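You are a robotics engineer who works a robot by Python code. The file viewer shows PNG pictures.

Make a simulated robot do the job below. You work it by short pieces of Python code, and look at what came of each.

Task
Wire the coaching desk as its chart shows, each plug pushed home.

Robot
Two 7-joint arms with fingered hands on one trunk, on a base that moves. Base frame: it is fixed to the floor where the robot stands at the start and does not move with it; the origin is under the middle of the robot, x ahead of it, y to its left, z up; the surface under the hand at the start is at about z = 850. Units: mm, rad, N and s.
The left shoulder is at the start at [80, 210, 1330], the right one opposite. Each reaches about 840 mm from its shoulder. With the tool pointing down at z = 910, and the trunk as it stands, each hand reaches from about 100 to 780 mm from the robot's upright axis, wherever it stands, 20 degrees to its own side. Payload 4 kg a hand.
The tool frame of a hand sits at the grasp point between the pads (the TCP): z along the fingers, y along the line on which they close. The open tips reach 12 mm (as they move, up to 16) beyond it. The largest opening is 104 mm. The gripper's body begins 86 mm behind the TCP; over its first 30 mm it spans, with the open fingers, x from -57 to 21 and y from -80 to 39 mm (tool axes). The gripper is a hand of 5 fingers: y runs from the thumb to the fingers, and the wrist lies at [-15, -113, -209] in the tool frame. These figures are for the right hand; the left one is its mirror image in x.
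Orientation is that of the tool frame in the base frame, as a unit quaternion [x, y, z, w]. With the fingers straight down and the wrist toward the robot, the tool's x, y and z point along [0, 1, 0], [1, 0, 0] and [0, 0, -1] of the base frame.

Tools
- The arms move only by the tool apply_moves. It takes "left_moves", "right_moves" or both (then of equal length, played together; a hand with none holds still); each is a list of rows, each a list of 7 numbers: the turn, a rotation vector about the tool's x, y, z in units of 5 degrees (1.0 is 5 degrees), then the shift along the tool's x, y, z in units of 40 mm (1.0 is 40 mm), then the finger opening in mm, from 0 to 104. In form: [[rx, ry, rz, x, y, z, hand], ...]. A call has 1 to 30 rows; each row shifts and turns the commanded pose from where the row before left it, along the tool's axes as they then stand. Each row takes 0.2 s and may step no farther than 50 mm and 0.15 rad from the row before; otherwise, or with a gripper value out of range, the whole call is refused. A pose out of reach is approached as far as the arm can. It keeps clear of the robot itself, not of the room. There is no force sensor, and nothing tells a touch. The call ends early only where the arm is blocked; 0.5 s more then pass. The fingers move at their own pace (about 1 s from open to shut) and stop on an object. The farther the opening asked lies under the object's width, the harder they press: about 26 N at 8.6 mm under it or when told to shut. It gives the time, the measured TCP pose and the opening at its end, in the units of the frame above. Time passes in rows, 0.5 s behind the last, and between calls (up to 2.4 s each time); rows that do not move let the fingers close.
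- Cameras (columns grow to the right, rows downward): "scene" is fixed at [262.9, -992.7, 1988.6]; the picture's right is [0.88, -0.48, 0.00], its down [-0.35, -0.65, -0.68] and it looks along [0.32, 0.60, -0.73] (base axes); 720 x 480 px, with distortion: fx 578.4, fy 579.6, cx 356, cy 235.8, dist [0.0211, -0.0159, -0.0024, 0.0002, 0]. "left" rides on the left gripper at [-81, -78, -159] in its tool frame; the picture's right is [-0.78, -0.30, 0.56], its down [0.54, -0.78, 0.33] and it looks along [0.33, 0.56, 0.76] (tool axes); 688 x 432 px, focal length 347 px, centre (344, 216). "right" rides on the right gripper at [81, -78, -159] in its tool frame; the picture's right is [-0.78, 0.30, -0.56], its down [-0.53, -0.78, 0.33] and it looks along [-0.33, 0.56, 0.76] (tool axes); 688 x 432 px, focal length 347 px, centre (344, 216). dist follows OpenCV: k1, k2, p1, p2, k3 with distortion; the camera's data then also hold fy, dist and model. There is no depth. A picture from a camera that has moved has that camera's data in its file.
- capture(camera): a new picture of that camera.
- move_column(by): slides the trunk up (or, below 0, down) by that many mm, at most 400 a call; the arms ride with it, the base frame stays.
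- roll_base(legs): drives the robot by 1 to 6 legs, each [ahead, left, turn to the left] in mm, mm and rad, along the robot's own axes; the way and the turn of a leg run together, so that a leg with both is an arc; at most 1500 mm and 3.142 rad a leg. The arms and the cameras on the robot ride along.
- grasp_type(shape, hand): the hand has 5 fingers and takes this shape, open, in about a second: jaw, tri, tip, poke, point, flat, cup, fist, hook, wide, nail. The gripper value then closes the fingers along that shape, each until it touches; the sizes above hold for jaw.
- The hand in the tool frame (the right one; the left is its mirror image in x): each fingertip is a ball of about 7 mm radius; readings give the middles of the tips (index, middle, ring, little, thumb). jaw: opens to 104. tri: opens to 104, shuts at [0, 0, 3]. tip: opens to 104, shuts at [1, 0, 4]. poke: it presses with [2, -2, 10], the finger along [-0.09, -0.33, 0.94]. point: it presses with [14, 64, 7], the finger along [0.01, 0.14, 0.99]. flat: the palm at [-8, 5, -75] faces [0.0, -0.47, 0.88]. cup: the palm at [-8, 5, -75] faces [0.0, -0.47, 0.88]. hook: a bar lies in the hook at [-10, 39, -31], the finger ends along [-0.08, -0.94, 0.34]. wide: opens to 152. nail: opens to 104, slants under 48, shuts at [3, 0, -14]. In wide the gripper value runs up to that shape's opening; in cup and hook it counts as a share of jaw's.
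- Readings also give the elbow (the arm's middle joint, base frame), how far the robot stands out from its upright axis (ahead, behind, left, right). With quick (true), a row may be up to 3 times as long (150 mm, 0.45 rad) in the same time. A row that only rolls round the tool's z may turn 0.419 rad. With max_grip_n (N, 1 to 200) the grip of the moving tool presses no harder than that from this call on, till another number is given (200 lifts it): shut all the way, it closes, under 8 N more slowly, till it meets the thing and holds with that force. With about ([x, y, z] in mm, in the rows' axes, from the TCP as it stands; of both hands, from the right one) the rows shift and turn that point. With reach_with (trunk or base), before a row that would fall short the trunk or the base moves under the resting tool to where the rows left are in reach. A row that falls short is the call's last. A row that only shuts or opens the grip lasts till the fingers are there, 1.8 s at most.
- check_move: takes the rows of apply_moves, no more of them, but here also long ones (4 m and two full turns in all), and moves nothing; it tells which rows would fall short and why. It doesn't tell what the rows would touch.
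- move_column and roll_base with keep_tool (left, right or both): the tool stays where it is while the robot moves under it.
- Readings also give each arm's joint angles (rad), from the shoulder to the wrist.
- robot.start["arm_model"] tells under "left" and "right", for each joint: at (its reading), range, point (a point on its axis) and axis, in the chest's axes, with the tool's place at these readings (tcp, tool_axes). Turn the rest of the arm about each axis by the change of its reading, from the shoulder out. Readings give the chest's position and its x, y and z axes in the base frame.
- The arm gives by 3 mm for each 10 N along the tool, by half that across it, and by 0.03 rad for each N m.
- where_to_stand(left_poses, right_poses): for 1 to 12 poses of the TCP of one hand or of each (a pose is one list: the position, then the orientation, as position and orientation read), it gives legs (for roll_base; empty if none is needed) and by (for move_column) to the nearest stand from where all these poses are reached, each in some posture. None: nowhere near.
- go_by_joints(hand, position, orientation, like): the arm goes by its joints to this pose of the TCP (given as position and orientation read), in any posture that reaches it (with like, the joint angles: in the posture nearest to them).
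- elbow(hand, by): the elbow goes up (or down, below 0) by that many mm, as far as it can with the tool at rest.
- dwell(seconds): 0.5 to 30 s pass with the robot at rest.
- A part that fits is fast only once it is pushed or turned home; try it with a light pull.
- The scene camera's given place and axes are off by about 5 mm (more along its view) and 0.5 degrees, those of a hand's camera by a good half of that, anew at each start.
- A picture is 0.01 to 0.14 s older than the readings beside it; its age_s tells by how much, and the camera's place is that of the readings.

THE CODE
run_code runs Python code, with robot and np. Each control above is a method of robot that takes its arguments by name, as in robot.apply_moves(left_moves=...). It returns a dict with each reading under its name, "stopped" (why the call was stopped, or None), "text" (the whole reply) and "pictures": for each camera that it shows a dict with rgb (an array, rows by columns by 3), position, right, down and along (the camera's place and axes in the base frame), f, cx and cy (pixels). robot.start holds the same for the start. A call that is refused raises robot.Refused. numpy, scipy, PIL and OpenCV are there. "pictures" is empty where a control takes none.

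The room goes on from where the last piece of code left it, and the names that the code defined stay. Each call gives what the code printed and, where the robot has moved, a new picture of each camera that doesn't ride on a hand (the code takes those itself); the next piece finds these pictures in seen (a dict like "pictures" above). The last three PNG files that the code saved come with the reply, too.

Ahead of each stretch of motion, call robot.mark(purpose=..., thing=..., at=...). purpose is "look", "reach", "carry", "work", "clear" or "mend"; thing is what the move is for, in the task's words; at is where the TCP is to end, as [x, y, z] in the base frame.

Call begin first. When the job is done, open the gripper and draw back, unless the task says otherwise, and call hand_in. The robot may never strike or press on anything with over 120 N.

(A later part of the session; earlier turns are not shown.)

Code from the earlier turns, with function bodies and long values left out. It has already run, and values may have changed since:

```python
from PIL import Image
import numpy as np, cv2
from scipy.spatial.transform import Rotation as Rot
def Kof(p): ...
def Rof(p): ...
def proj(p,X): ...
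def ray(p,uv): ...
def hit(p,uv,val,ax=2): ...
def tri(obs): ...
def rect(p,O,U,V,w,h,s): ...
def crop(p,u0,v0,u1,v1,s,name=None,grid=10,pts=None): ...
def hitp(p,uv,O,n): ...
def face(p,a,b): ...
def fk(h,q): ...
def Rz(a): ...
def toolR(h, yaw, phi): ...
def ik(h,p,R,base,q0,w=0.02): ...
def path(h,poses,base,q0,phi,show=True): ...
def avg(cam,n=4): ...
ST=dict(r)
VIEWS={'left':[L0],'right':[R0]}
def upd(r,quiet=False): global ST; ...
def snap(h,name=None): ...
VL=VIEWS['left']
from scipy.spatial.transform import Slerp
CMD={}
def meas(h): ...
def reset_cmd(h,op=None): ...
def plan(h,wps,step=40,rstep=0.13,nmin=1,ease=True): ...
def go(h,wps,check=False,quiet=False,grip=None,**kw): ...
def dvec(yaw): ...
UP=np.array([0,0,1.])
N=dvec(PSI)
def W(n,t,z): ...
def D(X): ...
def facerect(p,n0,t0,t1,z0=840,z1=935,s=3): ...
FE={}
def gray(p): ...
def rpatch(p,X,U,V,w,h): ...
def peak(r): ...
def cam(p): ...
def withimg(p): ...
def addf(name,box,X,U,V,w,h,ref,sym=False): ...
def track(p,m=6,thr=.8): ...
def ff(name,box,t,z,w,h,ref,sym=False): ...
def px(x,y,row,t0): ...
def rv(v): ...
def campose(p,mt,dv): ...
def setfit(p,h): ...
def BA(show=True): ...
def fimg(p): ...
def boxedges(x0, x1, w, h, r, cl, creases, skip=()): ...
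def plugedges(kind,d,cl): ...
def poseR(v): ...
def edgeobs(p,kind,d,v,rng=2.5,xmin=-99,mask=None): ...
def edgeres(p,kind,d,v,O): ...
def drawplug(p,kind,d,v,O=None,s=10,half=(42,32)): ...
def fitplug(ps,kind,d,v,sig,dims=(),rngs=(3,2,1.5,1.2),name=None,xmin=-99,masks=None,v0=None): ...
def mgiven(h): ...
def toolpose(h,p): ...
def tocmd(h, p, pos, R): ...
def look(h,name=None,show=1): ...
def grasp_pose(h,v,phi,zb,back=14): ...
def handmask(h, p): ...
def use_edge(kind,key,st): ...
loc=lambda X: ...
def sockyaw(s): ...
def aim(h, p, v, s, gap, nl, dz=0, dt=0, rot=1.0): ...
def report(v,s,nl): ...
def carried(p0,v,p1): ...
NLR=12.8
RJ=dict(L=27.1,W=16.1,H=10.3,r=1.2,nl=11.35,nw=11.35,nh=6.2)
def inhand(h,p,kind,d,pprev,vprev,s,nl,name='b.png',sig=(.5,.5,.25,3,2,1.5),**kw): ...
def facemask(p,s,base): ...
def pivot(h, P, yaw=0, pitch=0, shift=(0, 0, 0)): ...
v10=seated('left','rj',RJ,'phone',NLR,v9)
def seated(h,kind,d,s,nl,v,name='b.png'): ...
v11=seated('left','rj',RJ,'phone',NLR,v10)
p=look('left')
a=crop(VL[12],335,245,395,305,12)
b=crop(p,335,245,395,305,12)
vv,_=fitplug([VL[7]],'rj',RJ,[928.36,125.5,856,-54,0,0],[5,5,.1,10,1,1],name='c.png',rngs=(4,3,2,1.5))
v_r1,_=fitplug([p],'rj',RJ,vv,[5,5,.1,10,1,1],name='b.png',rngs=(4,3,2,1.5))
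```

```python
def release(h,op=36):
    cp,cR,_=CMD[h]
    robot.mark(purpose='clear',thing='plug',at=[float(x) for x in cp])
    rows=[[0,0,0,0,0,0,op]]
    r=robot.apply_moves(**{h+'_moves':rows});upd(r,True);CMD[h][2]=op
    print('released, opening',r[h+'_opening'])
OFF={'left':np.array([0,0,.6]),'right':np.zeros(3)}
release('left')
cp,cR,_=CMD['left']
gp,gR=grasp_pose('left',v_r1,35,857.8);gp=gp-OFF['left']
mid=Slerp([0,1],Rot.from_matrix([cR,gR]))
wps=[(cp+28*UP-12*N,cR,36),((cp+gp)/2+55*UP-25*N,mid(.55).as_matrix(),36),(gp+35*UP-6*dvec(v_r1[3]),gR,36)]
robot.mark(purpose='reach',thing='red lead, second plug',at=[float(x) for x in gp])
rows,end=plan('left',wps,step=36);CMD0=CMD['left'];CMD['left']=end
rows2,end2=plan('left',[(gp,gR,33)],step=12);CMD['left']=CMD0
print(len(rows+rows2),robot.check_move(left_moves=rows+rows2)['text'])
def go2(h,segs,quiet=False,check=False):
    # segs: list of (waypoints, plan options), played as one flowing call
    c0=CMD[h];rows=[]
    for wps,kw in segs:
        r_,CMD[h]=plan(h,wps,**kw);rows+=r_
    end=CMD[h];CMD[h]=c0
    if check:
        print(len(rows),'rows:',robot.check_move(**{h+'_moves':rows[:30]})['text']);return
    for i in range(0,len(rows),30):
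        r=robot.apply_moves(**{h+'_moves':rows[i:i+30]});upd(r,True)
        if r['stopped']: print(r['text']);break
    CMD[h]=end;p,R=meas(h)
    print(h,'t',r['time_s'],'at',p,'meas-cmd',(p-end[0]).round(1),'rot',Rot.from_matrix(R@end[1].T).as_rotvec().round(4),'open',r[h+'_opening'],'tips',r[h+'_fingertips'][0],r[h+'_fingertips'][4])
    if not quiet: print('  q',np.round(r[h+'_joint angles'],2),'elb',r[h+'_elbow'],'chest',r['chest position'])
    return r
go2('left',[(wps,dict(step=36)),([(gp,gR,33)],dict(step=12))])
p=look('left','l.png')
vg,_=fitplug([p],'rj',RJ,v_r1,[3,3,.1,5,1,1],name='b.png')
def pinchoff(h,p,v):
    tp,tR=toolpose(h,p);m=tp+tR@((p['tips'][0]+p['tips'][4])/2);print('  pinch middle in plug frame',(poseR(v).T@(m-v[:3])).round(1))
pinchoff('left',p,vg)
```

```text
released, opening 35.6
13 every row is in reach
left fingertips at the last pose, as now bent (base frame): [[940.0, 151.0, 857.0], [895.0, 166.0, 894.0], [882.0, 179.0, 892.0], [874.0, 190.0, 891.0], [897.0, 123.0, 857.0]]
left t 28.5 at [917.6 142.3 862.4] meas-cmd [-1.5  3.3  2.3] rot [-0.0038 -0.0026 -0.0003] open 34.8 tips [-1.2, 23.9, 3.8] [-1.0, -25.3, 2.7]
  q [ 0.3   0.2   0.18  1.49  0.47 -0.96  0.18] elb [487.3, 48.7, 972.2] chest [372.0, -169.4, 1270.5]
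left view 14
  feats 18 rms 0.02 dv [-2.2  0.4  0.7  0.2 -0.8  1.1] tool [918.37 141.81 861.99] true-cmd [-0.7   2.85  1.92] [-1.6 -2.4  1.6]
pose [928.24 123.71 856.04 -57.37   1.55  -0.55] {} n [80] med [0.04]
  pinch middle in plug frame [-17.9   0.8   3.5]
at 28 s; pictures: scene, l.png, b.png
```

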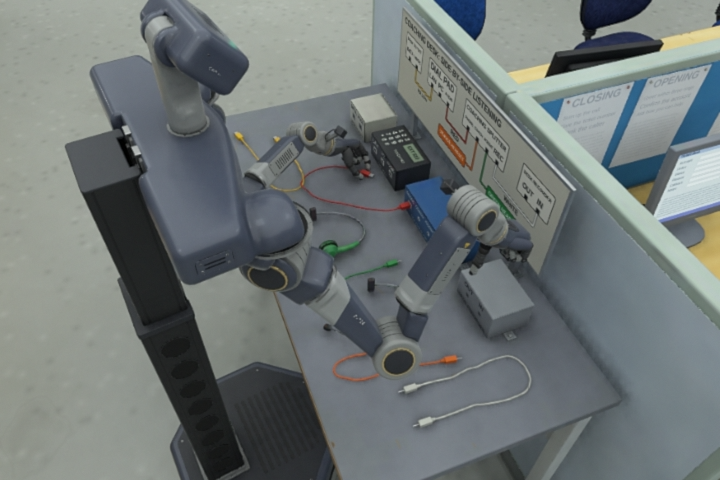

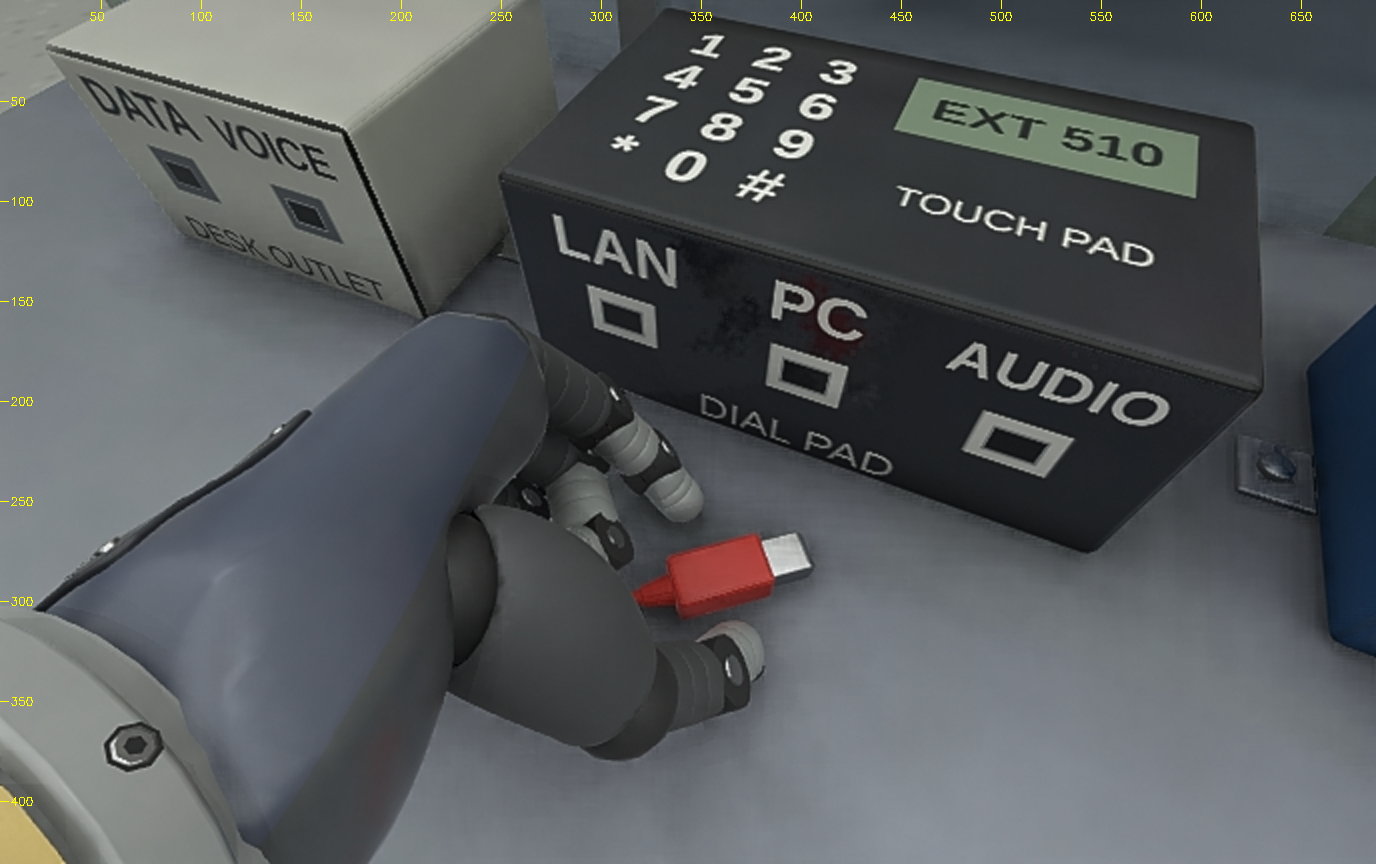

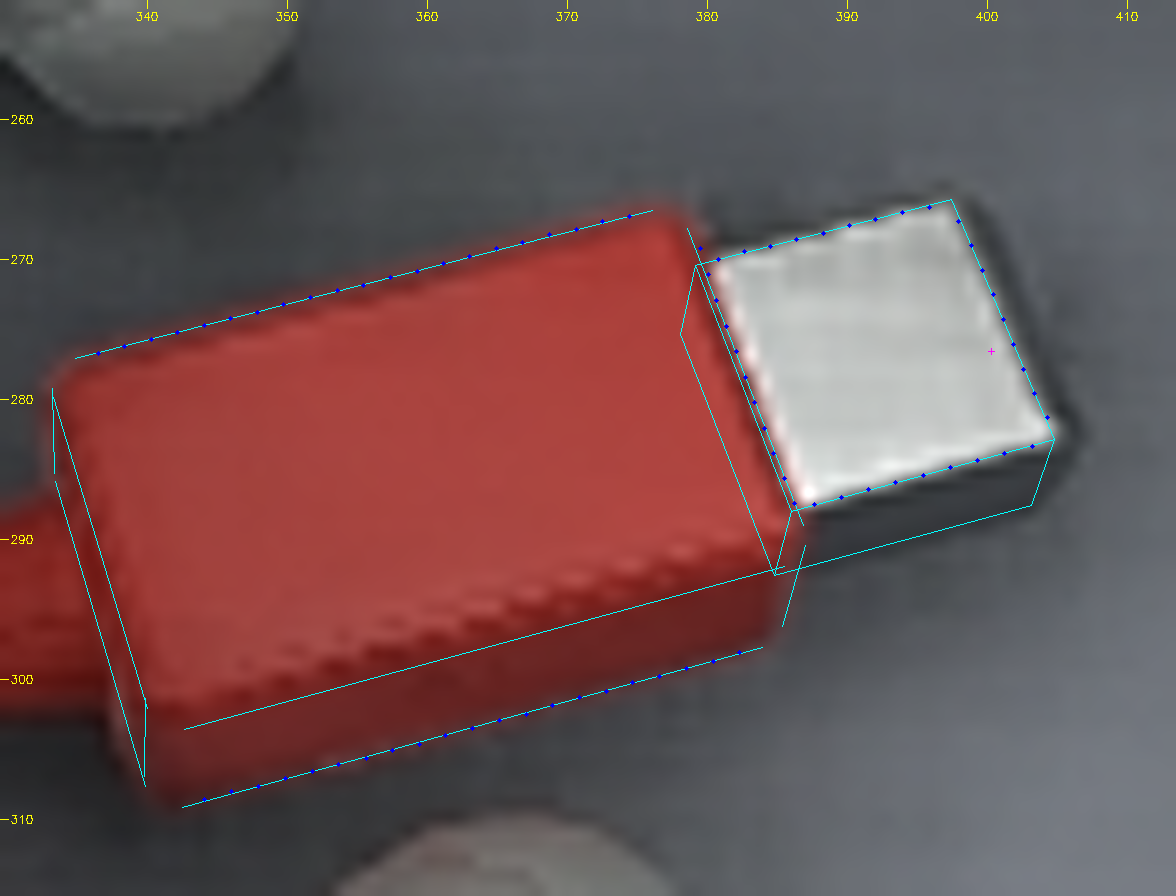

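```python
def close(h,dz=0.):
    cp,cR,_=CMD[h];return go(h,[(cp+dz*UP,cR,14),(cp+dz*UP,cR,0)],nmin=3,quiet=True)
close('left',.2)
p=look('left')
vh,_=fitplug([p],'rj',RJ,np.r_[vg[:2],856.1,vg[3],0,0],[3,3,.15,5,1,1],masks=[handmask('left',p)],name='b.png');pinchoff('left',p,vh)
ph=p
```

```text
left t 29.9 at [919.7 138.4 859.6] meas-cmd [ 0.6 -0.6 -0.7] rot [-0.0039  0.0025  0.0012] open 23.2 tips [-7.8, 10.9, 3.3] [-1.8, -13.8, 1.2]
left view 15
  feats 17 rms 0.02 dv [ 0.1 -0.1  0.8  0.1 -1.   1.1] tool [918.68 139.65 860.3 ] true-cmd [-0.38  0.69  0.03] [-3.1  2.5  0.9]
pose [928.95 124.13 856.08 -57.99   1.08  -1.93] {} n [55] med [0.08]
  pinch middle in plug frame [-13.4  -1.9   4.8]
at 30 s; pictures: scene, b.png
```

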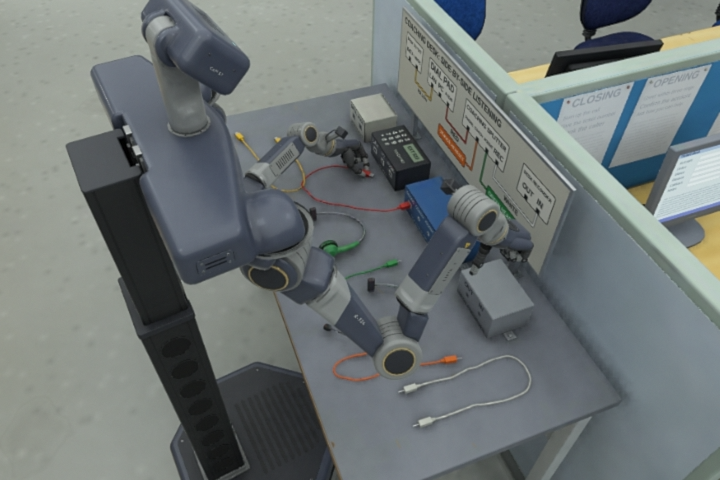

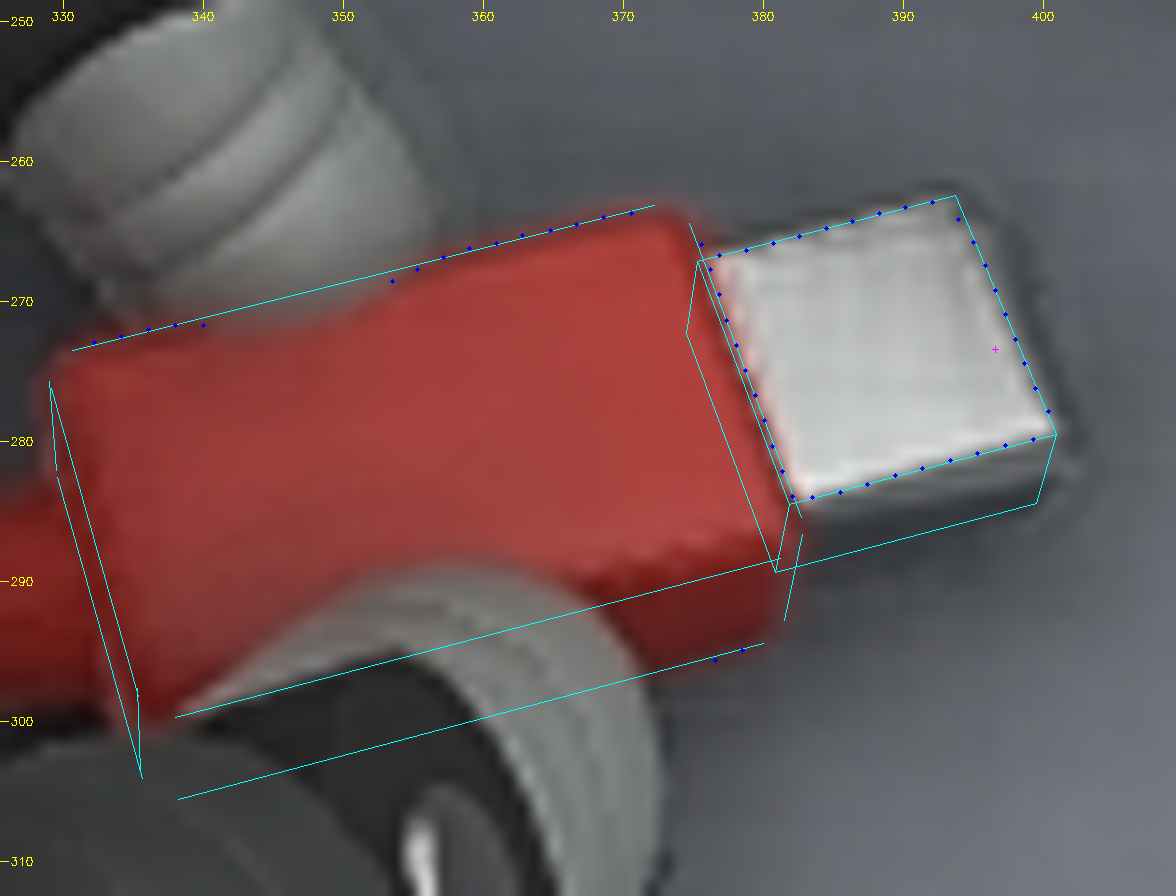

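```python
def avg(cam,n=3):
    for k in range(8):
        ps=[robot.capture(camera=cam)['pictures'][cam] for i in range(n)]
        a,b=[cv2.GaussianBlur(q['rgb'].astype(np.float32),(0,0),1) for q in (ps[0],ps[-1])]
        ch=(abs(a-b).max(2)>9).sum()
        if ch<15: break
    if k: print('  settled after',k,'rounds',ch)
    p=dict(ps[-1]); p['rgb']=np.mean([q['rgb'].astype(float) for q in ps],0).round().astype(np.uint8)
    return p
VL.pop()
upd(robot.dwell(seconds=.5),True);print(ST['left_fingertips'],ST['left_opening'])
p=look('left')
vh,_=fitplug([p],'rj',RJ,np.r_[vg[:2],856.1,vg[3],0,0],[3,3,.15,5,1,1],masks=[handmask('left',p)],name='b.png');pinchoff('left',p,vh)
ph=p
```

```text
[[-1.1, 12.3, 1.9], [7.4, -2.2, -58.7], [25.1, -4.0, -66.4], [36.7, -5.7, -71.2], [-1.8, -13.8, 1.2]] 18.2
  settled after 2 rounds 0
left view 15
  feats 17 rms 0.02 dv [ 0.2 -0.   0.8  0.3 -1.1  1. ] tool [918.6  139.87 860.33] true-cmd [-0.47  0.91  0.05] [-2.5  2.5  0.3]
pose [929.13 124.34 856.07 -57.75   0.76  -1.03] {} n [55] med [0.05]
  pinch middle in plug frame [-16.7  -1.4   3.6]
at 31 s; pictures: scene, b.png
```

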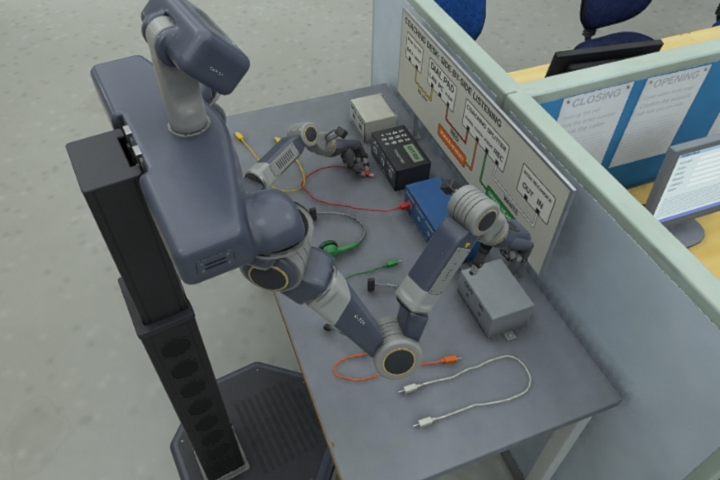

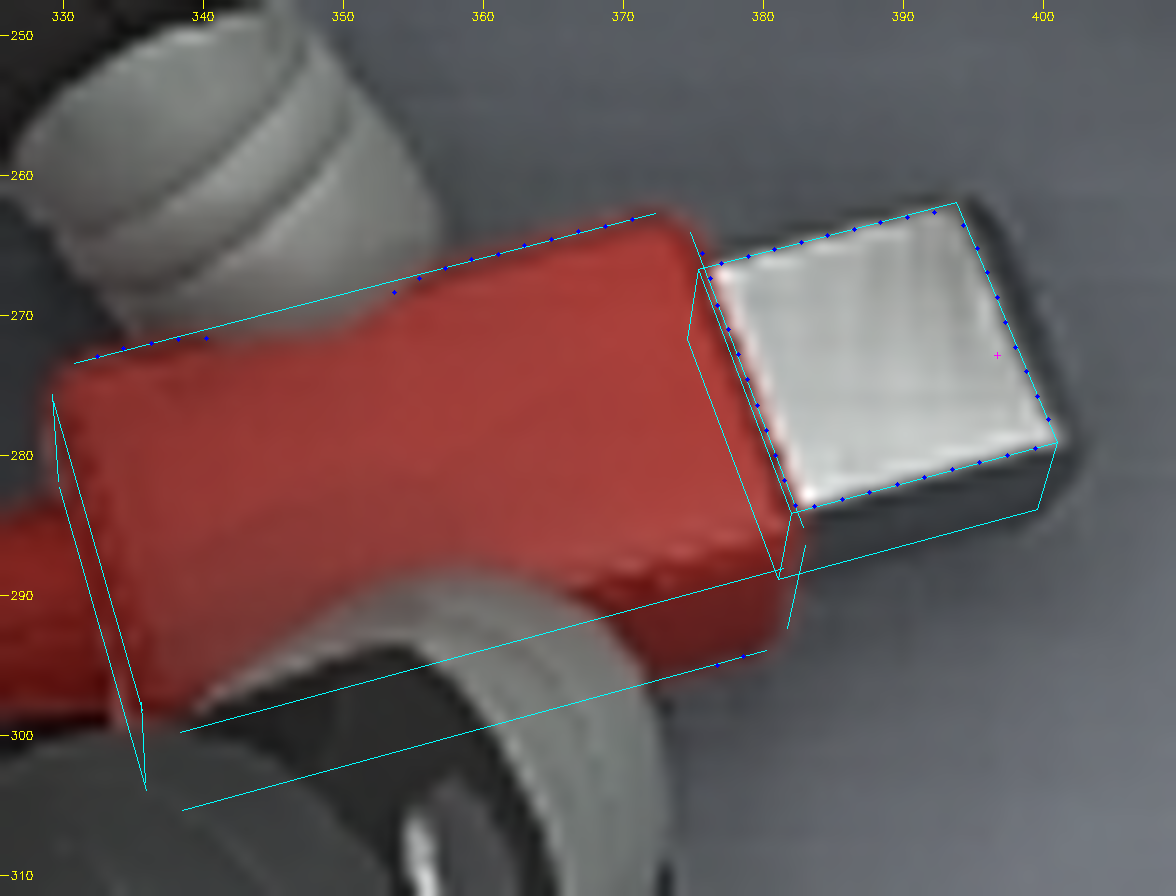

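```python
tp_,tR_=aim('left',ph,vh,'audio',6,NLR,dz=.4)
cp,cR,_=CMD['left']
mid=Slerp([0,1],Rot.from_matrix([cR,tR_]))
robot.mark(purpose='carry',thing='red lead plug to AUDIO',at=[float(x) for x in tp_])
segs=[([(cp+np.array([-2,-6,20]),mid(.1).as_matrix(),0),(tp_-12*N+2*UP,tR_,0)],dict(step=25)),([(tp_,tR_,0)],dict(step=7))]
go2('left',segs,check=True)
go2('left',segs)
p=look('left','l.png')
v1=inhand('left',p,'rj',RJ,ph,vh,'audio',NLR,sig=(.8,.8,.4,4,2,1.5));p1=p
```

```text
10 rows: every row is in reach
left fingertips at the last pose, as now bent (base frame): [[929.0, 83.0, 893.0], [884.0, 73.0, 937.0], [866.0, 73.0, 933.0], [854.0, 72.0, 929.0], [926.0, 58.0, 894.0]]
left t 33.2 at [924.7  70.8 892.3] meas-cmd [-1.9 -0.1 -1.8] rot [-0.0029  0.0007 -0.0045] open 17.1 tips [-0.7, 12.4, 3.2] [-0.8, -14.3, 2.6]
  q [-0.17  0.22 -0.05  1.56 -0.74 -1.3   1.91] elb [493.9, 36.8, 972.9] chest [374.3, -170.4, 1269.4]
left view 16
  feats 11 rms 0.06 dv [ 0.5 -0.7  0.6  1.4 -0.2 -1.3] tool [926.1   71.13 892.26] true-cmd [-0.48  0.25 -1.81] [ 0.   0.3 -1.5]
pose [944.83  68.01 887.96  -8.07  -0.46   1.59] {} n [59] med [0.05]
  tip vs audio: ahead -5.69 left -1.90 up -1.66 | yaw -0.2 pitch -0.5 roll 1.6
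at 33 s; pictures: scene, l.png, b.png
```

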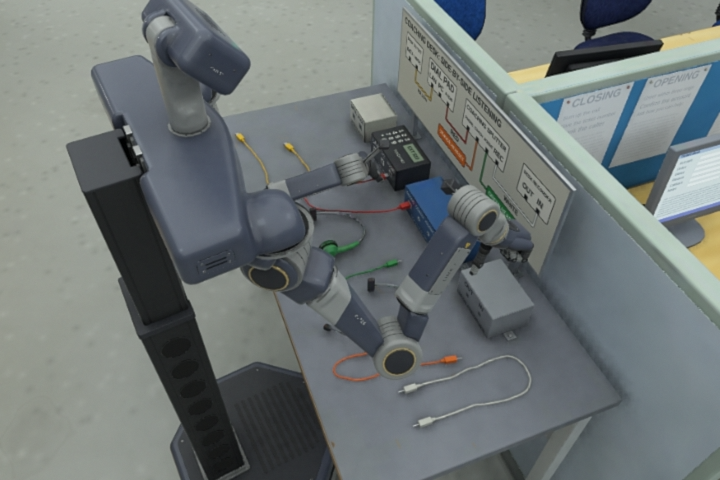

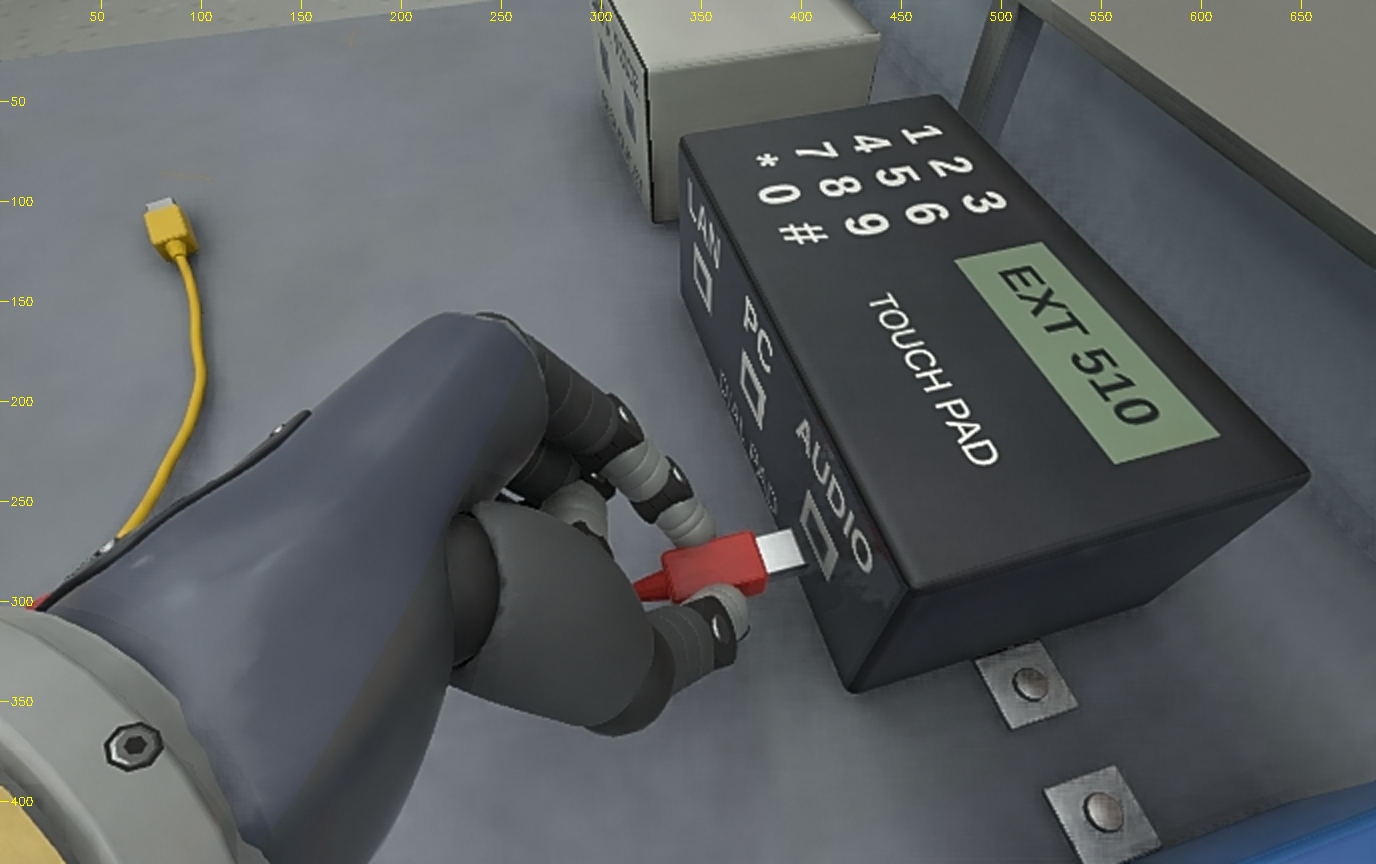

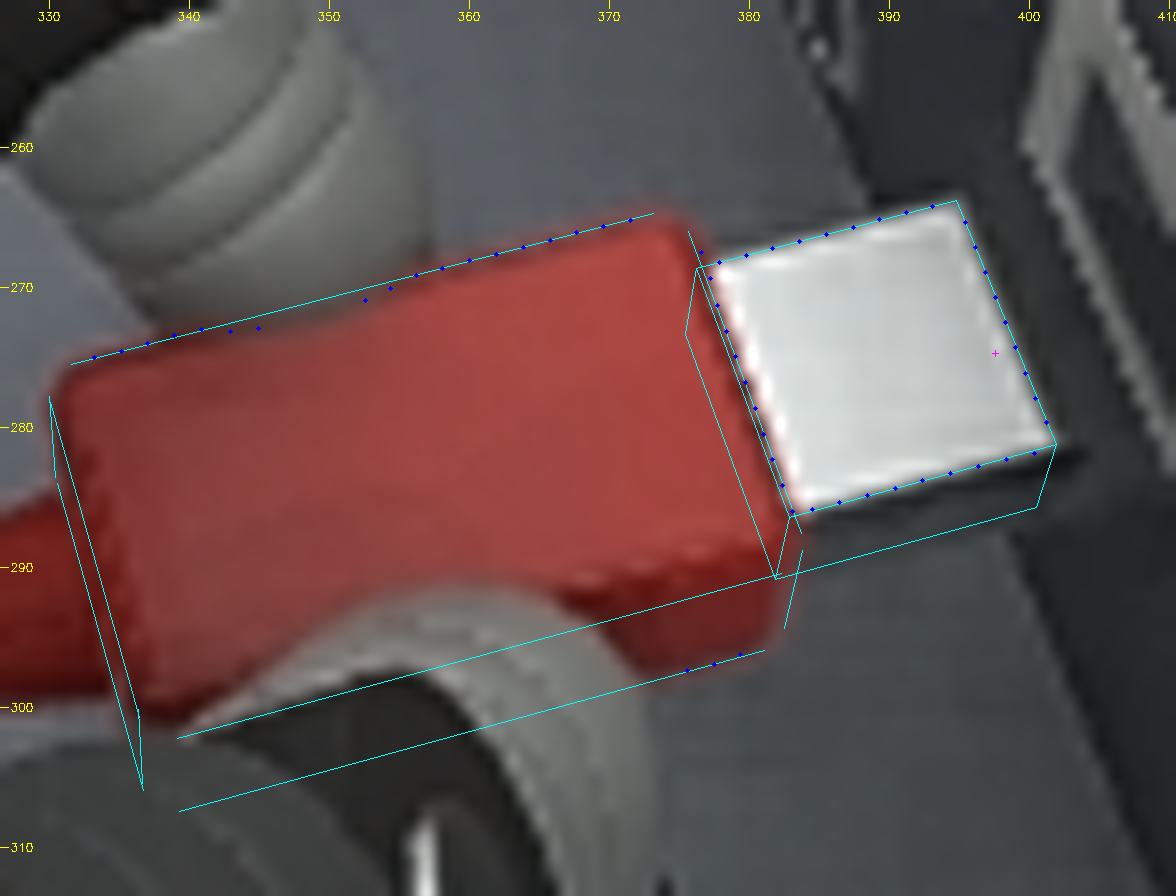

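```python
def tipmid(p): return (p['tips'][0]+p['tips'][4])/2
def inhand(h,p,kind,d,pprev,vprev,s,nl,name='b.png',sig=(.7,.7,.4,4,2,1.5),usetips=1.,**kw):
    vp=carried(pprev,vprev,p);sh=toolpose(h,p)[1]@(tipmid(p)-tipmid(pprev));vp[:3]+=usetips*sh
    print('  tips moved (ahead,left,up)',(Rz(sockyaw(s)).T@sh).round(2),'prior',vp.round(2))
    v,_=fitplug([p],kind,d,vp,sig,name=name,masks=[handmask(h,p)],**kw)
    report(v,s,nl);return v
v1=inhand('left',p1,'rj',RJ,ph,vh,'audio',NLR,name=None)
a=aim('left',p1,v1,'audio',1.5,NLR,dz=.1)
robot.mark(purpose='work',thing='red lead plug into AUDIO',at=[float(x) for x in a[0]+14*N])
go('left',[(*a,0)],nmin=3)
p2=look('left')
v2=inhand('left',p2,'rj',RJ,p1,v1,'audio',NLR,usetips=0)
```

```text
tips moved (ahead,left,up) [ 0.23 -0.17 -1.51] prior [945.07  69.05 886.86  -7.96   0.07   0.2 ]
pose [945.19  68.44 886.92  -8.35  -0.89   1.74] {} n [59] med [0.05]
  tip vs audio: ahead -5.39 left -1.48 up -2.60 | yaw -0.5 pitch -0.9 roll 1.7
left t 34.0 at [930.5  69.8 896.9] meas-cmd [-0.2 -1.9 -0.4] rot [ 0.0009  0.0013 -0.0001] open 17.1 tips [-0.7, 12.4, 3.2] [-0.8, -14.3, 2.6]
  q [-0.17  0.25 -0.04  1.55 -0.7  -1.34  1.89] elb [500.6, 34.4, 973.3] chest [374.2, -170.3, 1269.4]
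  settled after 1 rounds 0
left view 17
  feats 10 rms 0.03 dv [ 1.   0.6  0.5  0.4 -0.3  0.4] tool [930.72  70.55 897.02] true-cmd [ 0.01 -1.15 -0.24] [ 0.5 -0.9 -1.6]
  tips moved (ahead,left,up) [0. 0. 0.] prior [949.84  67.97 891.43  -7.85  -0.07   0.03]
pose [949.87  67.8  891.5   -7.65   0.38   0.17] {} n [59] med [0.05]
  tip vs audio: ahead -0.70 left -1.17 up 1.61 | yaw 0.2 pitch 0.4 roll 0.2
at 34 s; pictures: scene, b.png
```

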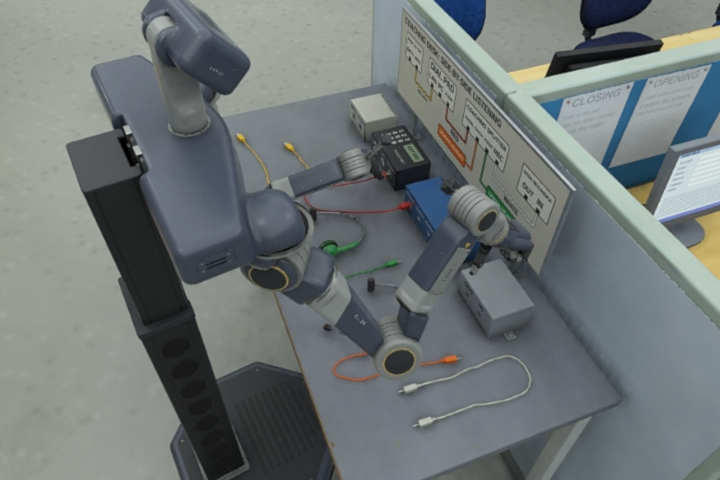

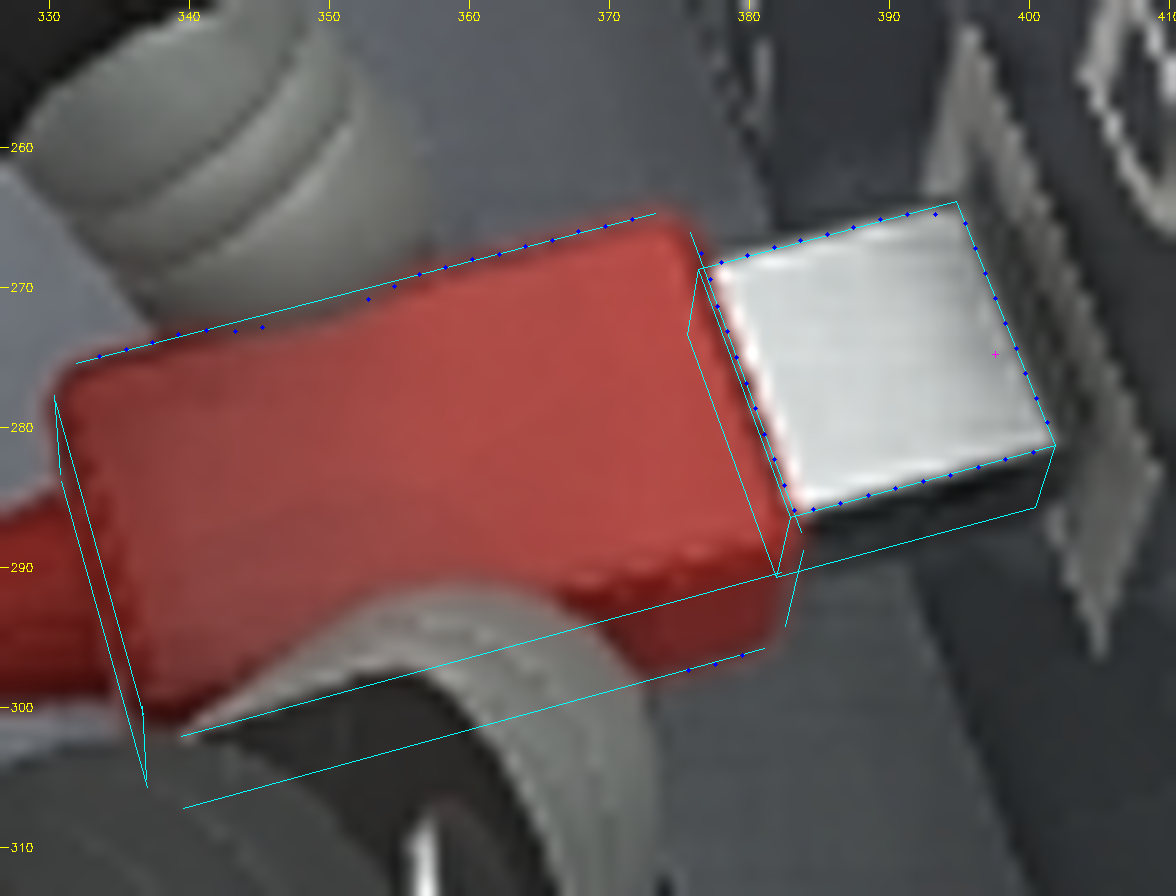

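```python
a=aim('left',p2,v2,'audio',.7,NLR,dz=.1,rot=0)
b=aim('left',p2,v2,'audio',-3.5,NLR,dz=.1,rot=0)
go2('left',[([(*a,0)],dict(nmin=2)),([(*b,0)],dict(step=2.2))])
p3=look('left')
vp=carried(p2,v2,p3)
v3,_=fitplug([p3],'rj',RJ,vp,[1.5,1,.4,4,2,1.5],masks=[facemask(p3,'audio',handmask('left',p3))],name='b.png');report(v3,'audio',NLR)
```

```text
left t 35.1 at [933.1  72.4 895. ] meas-cmd [-1.9  0.1 -0.7] rot [ 0.0009  0.0013 -0.0001] open 17.1 tips [-0.7, 12.4, 3.2] [-0.8, -14.3, 2.6]
  q [-0.16  0.26 -0.04  1.53 -0.7  -1.32  1.89] elb [507.8, 31.5, 973.2] chest [374.0, -170.4, 1269.4]
  settled after 1 rounds 3
left view 18
  feats 10 rms 0.09 dv [ 0.2  0.5 -1.4 -0.7 -0.7  0.6] tool [933.74  72.36 895.02] true-cmd [-1.28  0.07 -0.73] [ 1.7  0.2 -1.2]
pose [952.73  69.44 889.49  -8.82  -0.55  -0.28] {} n [48] med [0.08]
  tip vs audio: ahead 1.90 left 0.61 up -0.24 | yaw -1.0 pitch -0.5 roll -0.3
at 35 s; pictures: scene, b.png
```

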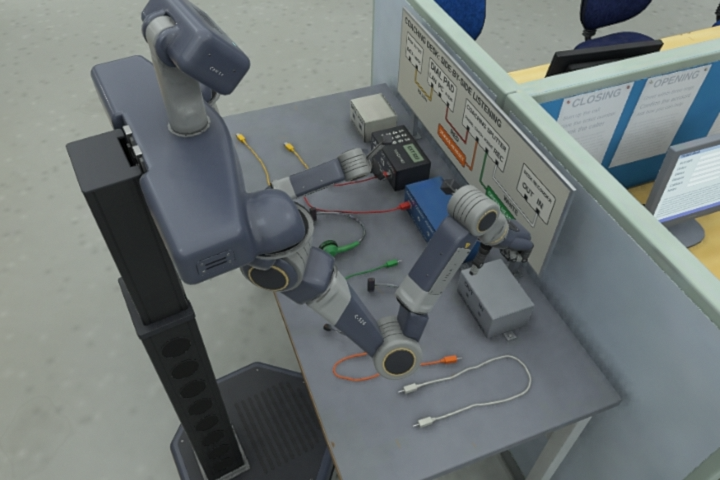

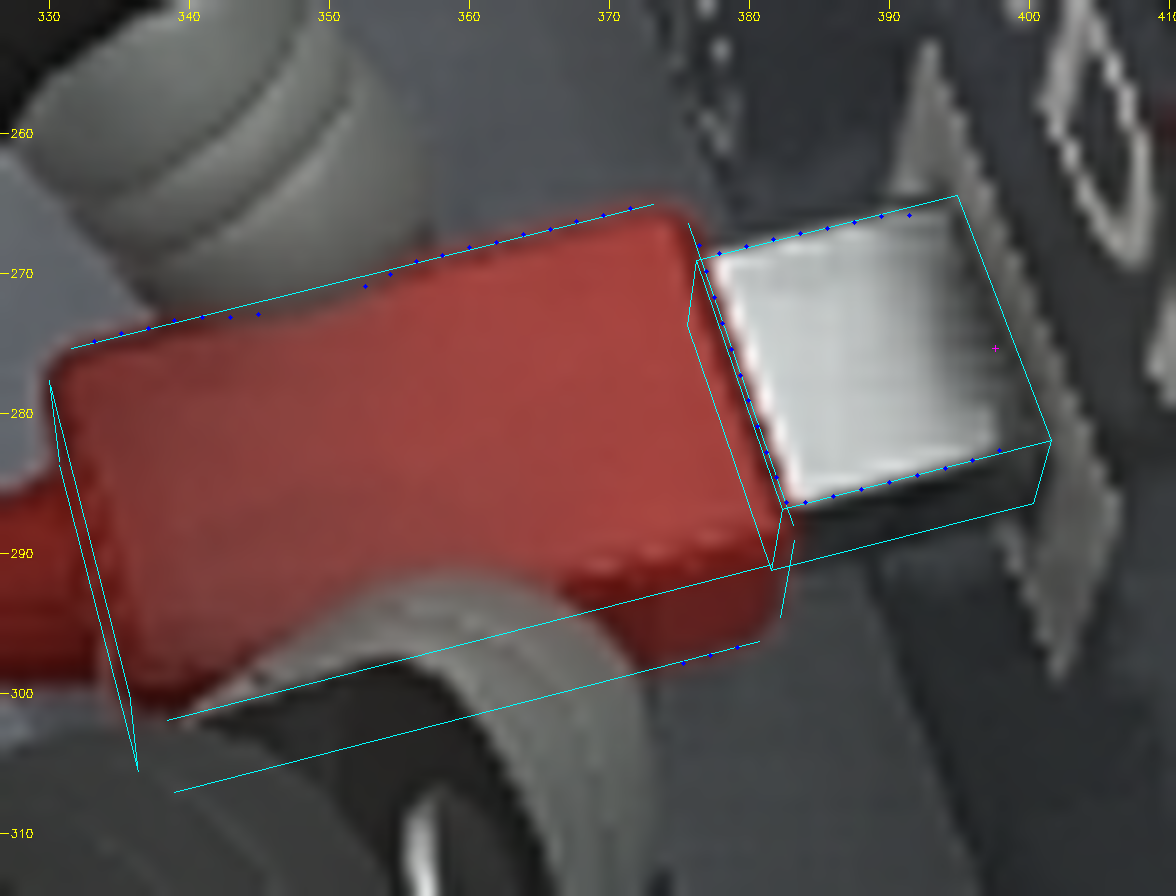

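```python
P_=CMD['left'][0]
a=pivot('left',P_,yaw=1.5,shift=(7,-1.0,-1.0));b=pivot('left',P_,yaw=2,shift=(17,-1.3,-1.8))
go2('left',[([(*a,0),(*b,0)],dict(step=3,ease=False))])
def seatpic(h,p,s,name='a.png'):
    return crop(p,268,235,388,320,12,name) if h=='right' else crop(p,300,235,420,320,12,name)
p4=look('left');_=seatpic('left',p4,'audio')
```

```text
left t 36.6 at [944.3  70.3 895.2] meas-cmd [-7.4  1.6  1.3] rot [0.0017 0.004  0.0029] open 14.9 tips [-0.7, 12.4, 3.2] [2.9, -12.3, 1.1]
  q [-0.18  0.32 -0.04  1.46 -0.72 -1.35  1.93] elb [523.6, 27.8, 980.0] chest [370.9, -168.8, 1269.7]
left view 19
  feats 5 rms 0.05 dv [-0.  -0.1 -0.7 -0.2  0.3  0. ] tool [944.45  70.38 895.65] true-cmd [-7.25  1.69  1.7 ] [0.9 3.8 2.5]
at 37 s; pictures: scene, a.png
```

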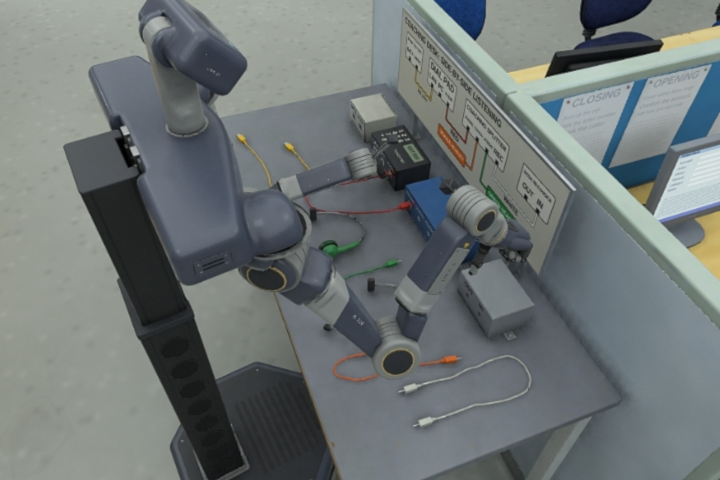

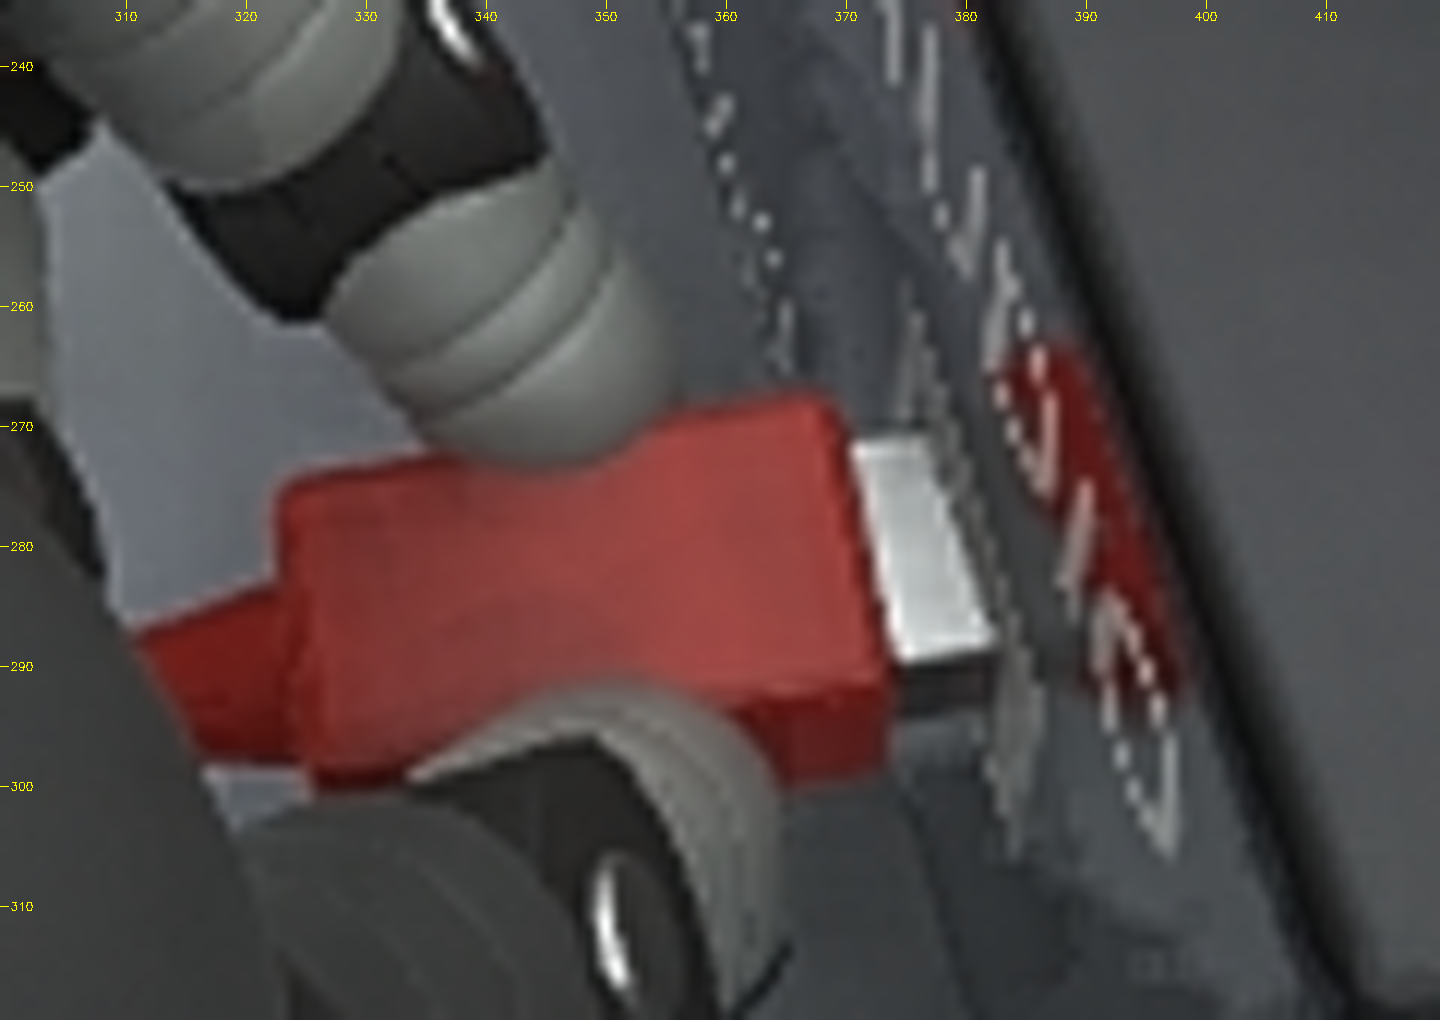

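```python
vp=v3.copy();vp[:3]+=6.3*N;vp[3]-=5
v4,_=fitplug([p4],'rj',RJ,vp,[1.5,1.5,.4,4,2,1.5],masks=[facemask(p4,'audio',handmask('left',p4))],name='c.png');report(v4,'audio',NLR)
yawerr=(v4[3]-sockyaw(''))
a=pivot('left',FE['audio']['X'],yaw=-.5*yawerr,shift=(0,np.radians(yawerr)*.5*24,-.3))
print(a[0]-CMD['left'][0])
go('left',[(*a,0)],nmin=3)
p5=look('left');_=seatpic('left',p5,'audio')
```

```text
pose [958.98  68.43 889.73 -12.27  -1.97   0.03] {} n [33] med [0.08]
  tip vs audio: ahead 8.21 left -0.34 up 0.31 | yaw -4.5 pitch -2.0 roll 0.0
[-0.17775079 -1.38225999 -0.3       ]
left t 37.4 at [944.7  68.7 894.6] meas-cmd [-6.8  1.4  1. ] rot [ 0.001   0.0068 -0.0006] open 14.9 tips [-0.7, 12.4, 3.2] [2.9, -12.3, 1.1]
  q [-0.19  0.34 -0.04  1.44 -0.74 -1.38  1.97] elb [528.5, 27.4, 981.0] chest [370.0, -168.5, 1269.5]
  settled after 1 rounds 0
left view 20
  feats 5 rms 0.04 dv [-0.4  1.2  0.1  0.2 -0.6 -0.6] tool [944.6   69.51 895.14] true-cmd [-6.91  2.21  1.49] [-0.4  5.3  1.9]
at 37 s; pictures: scene, c.png, a.png
```

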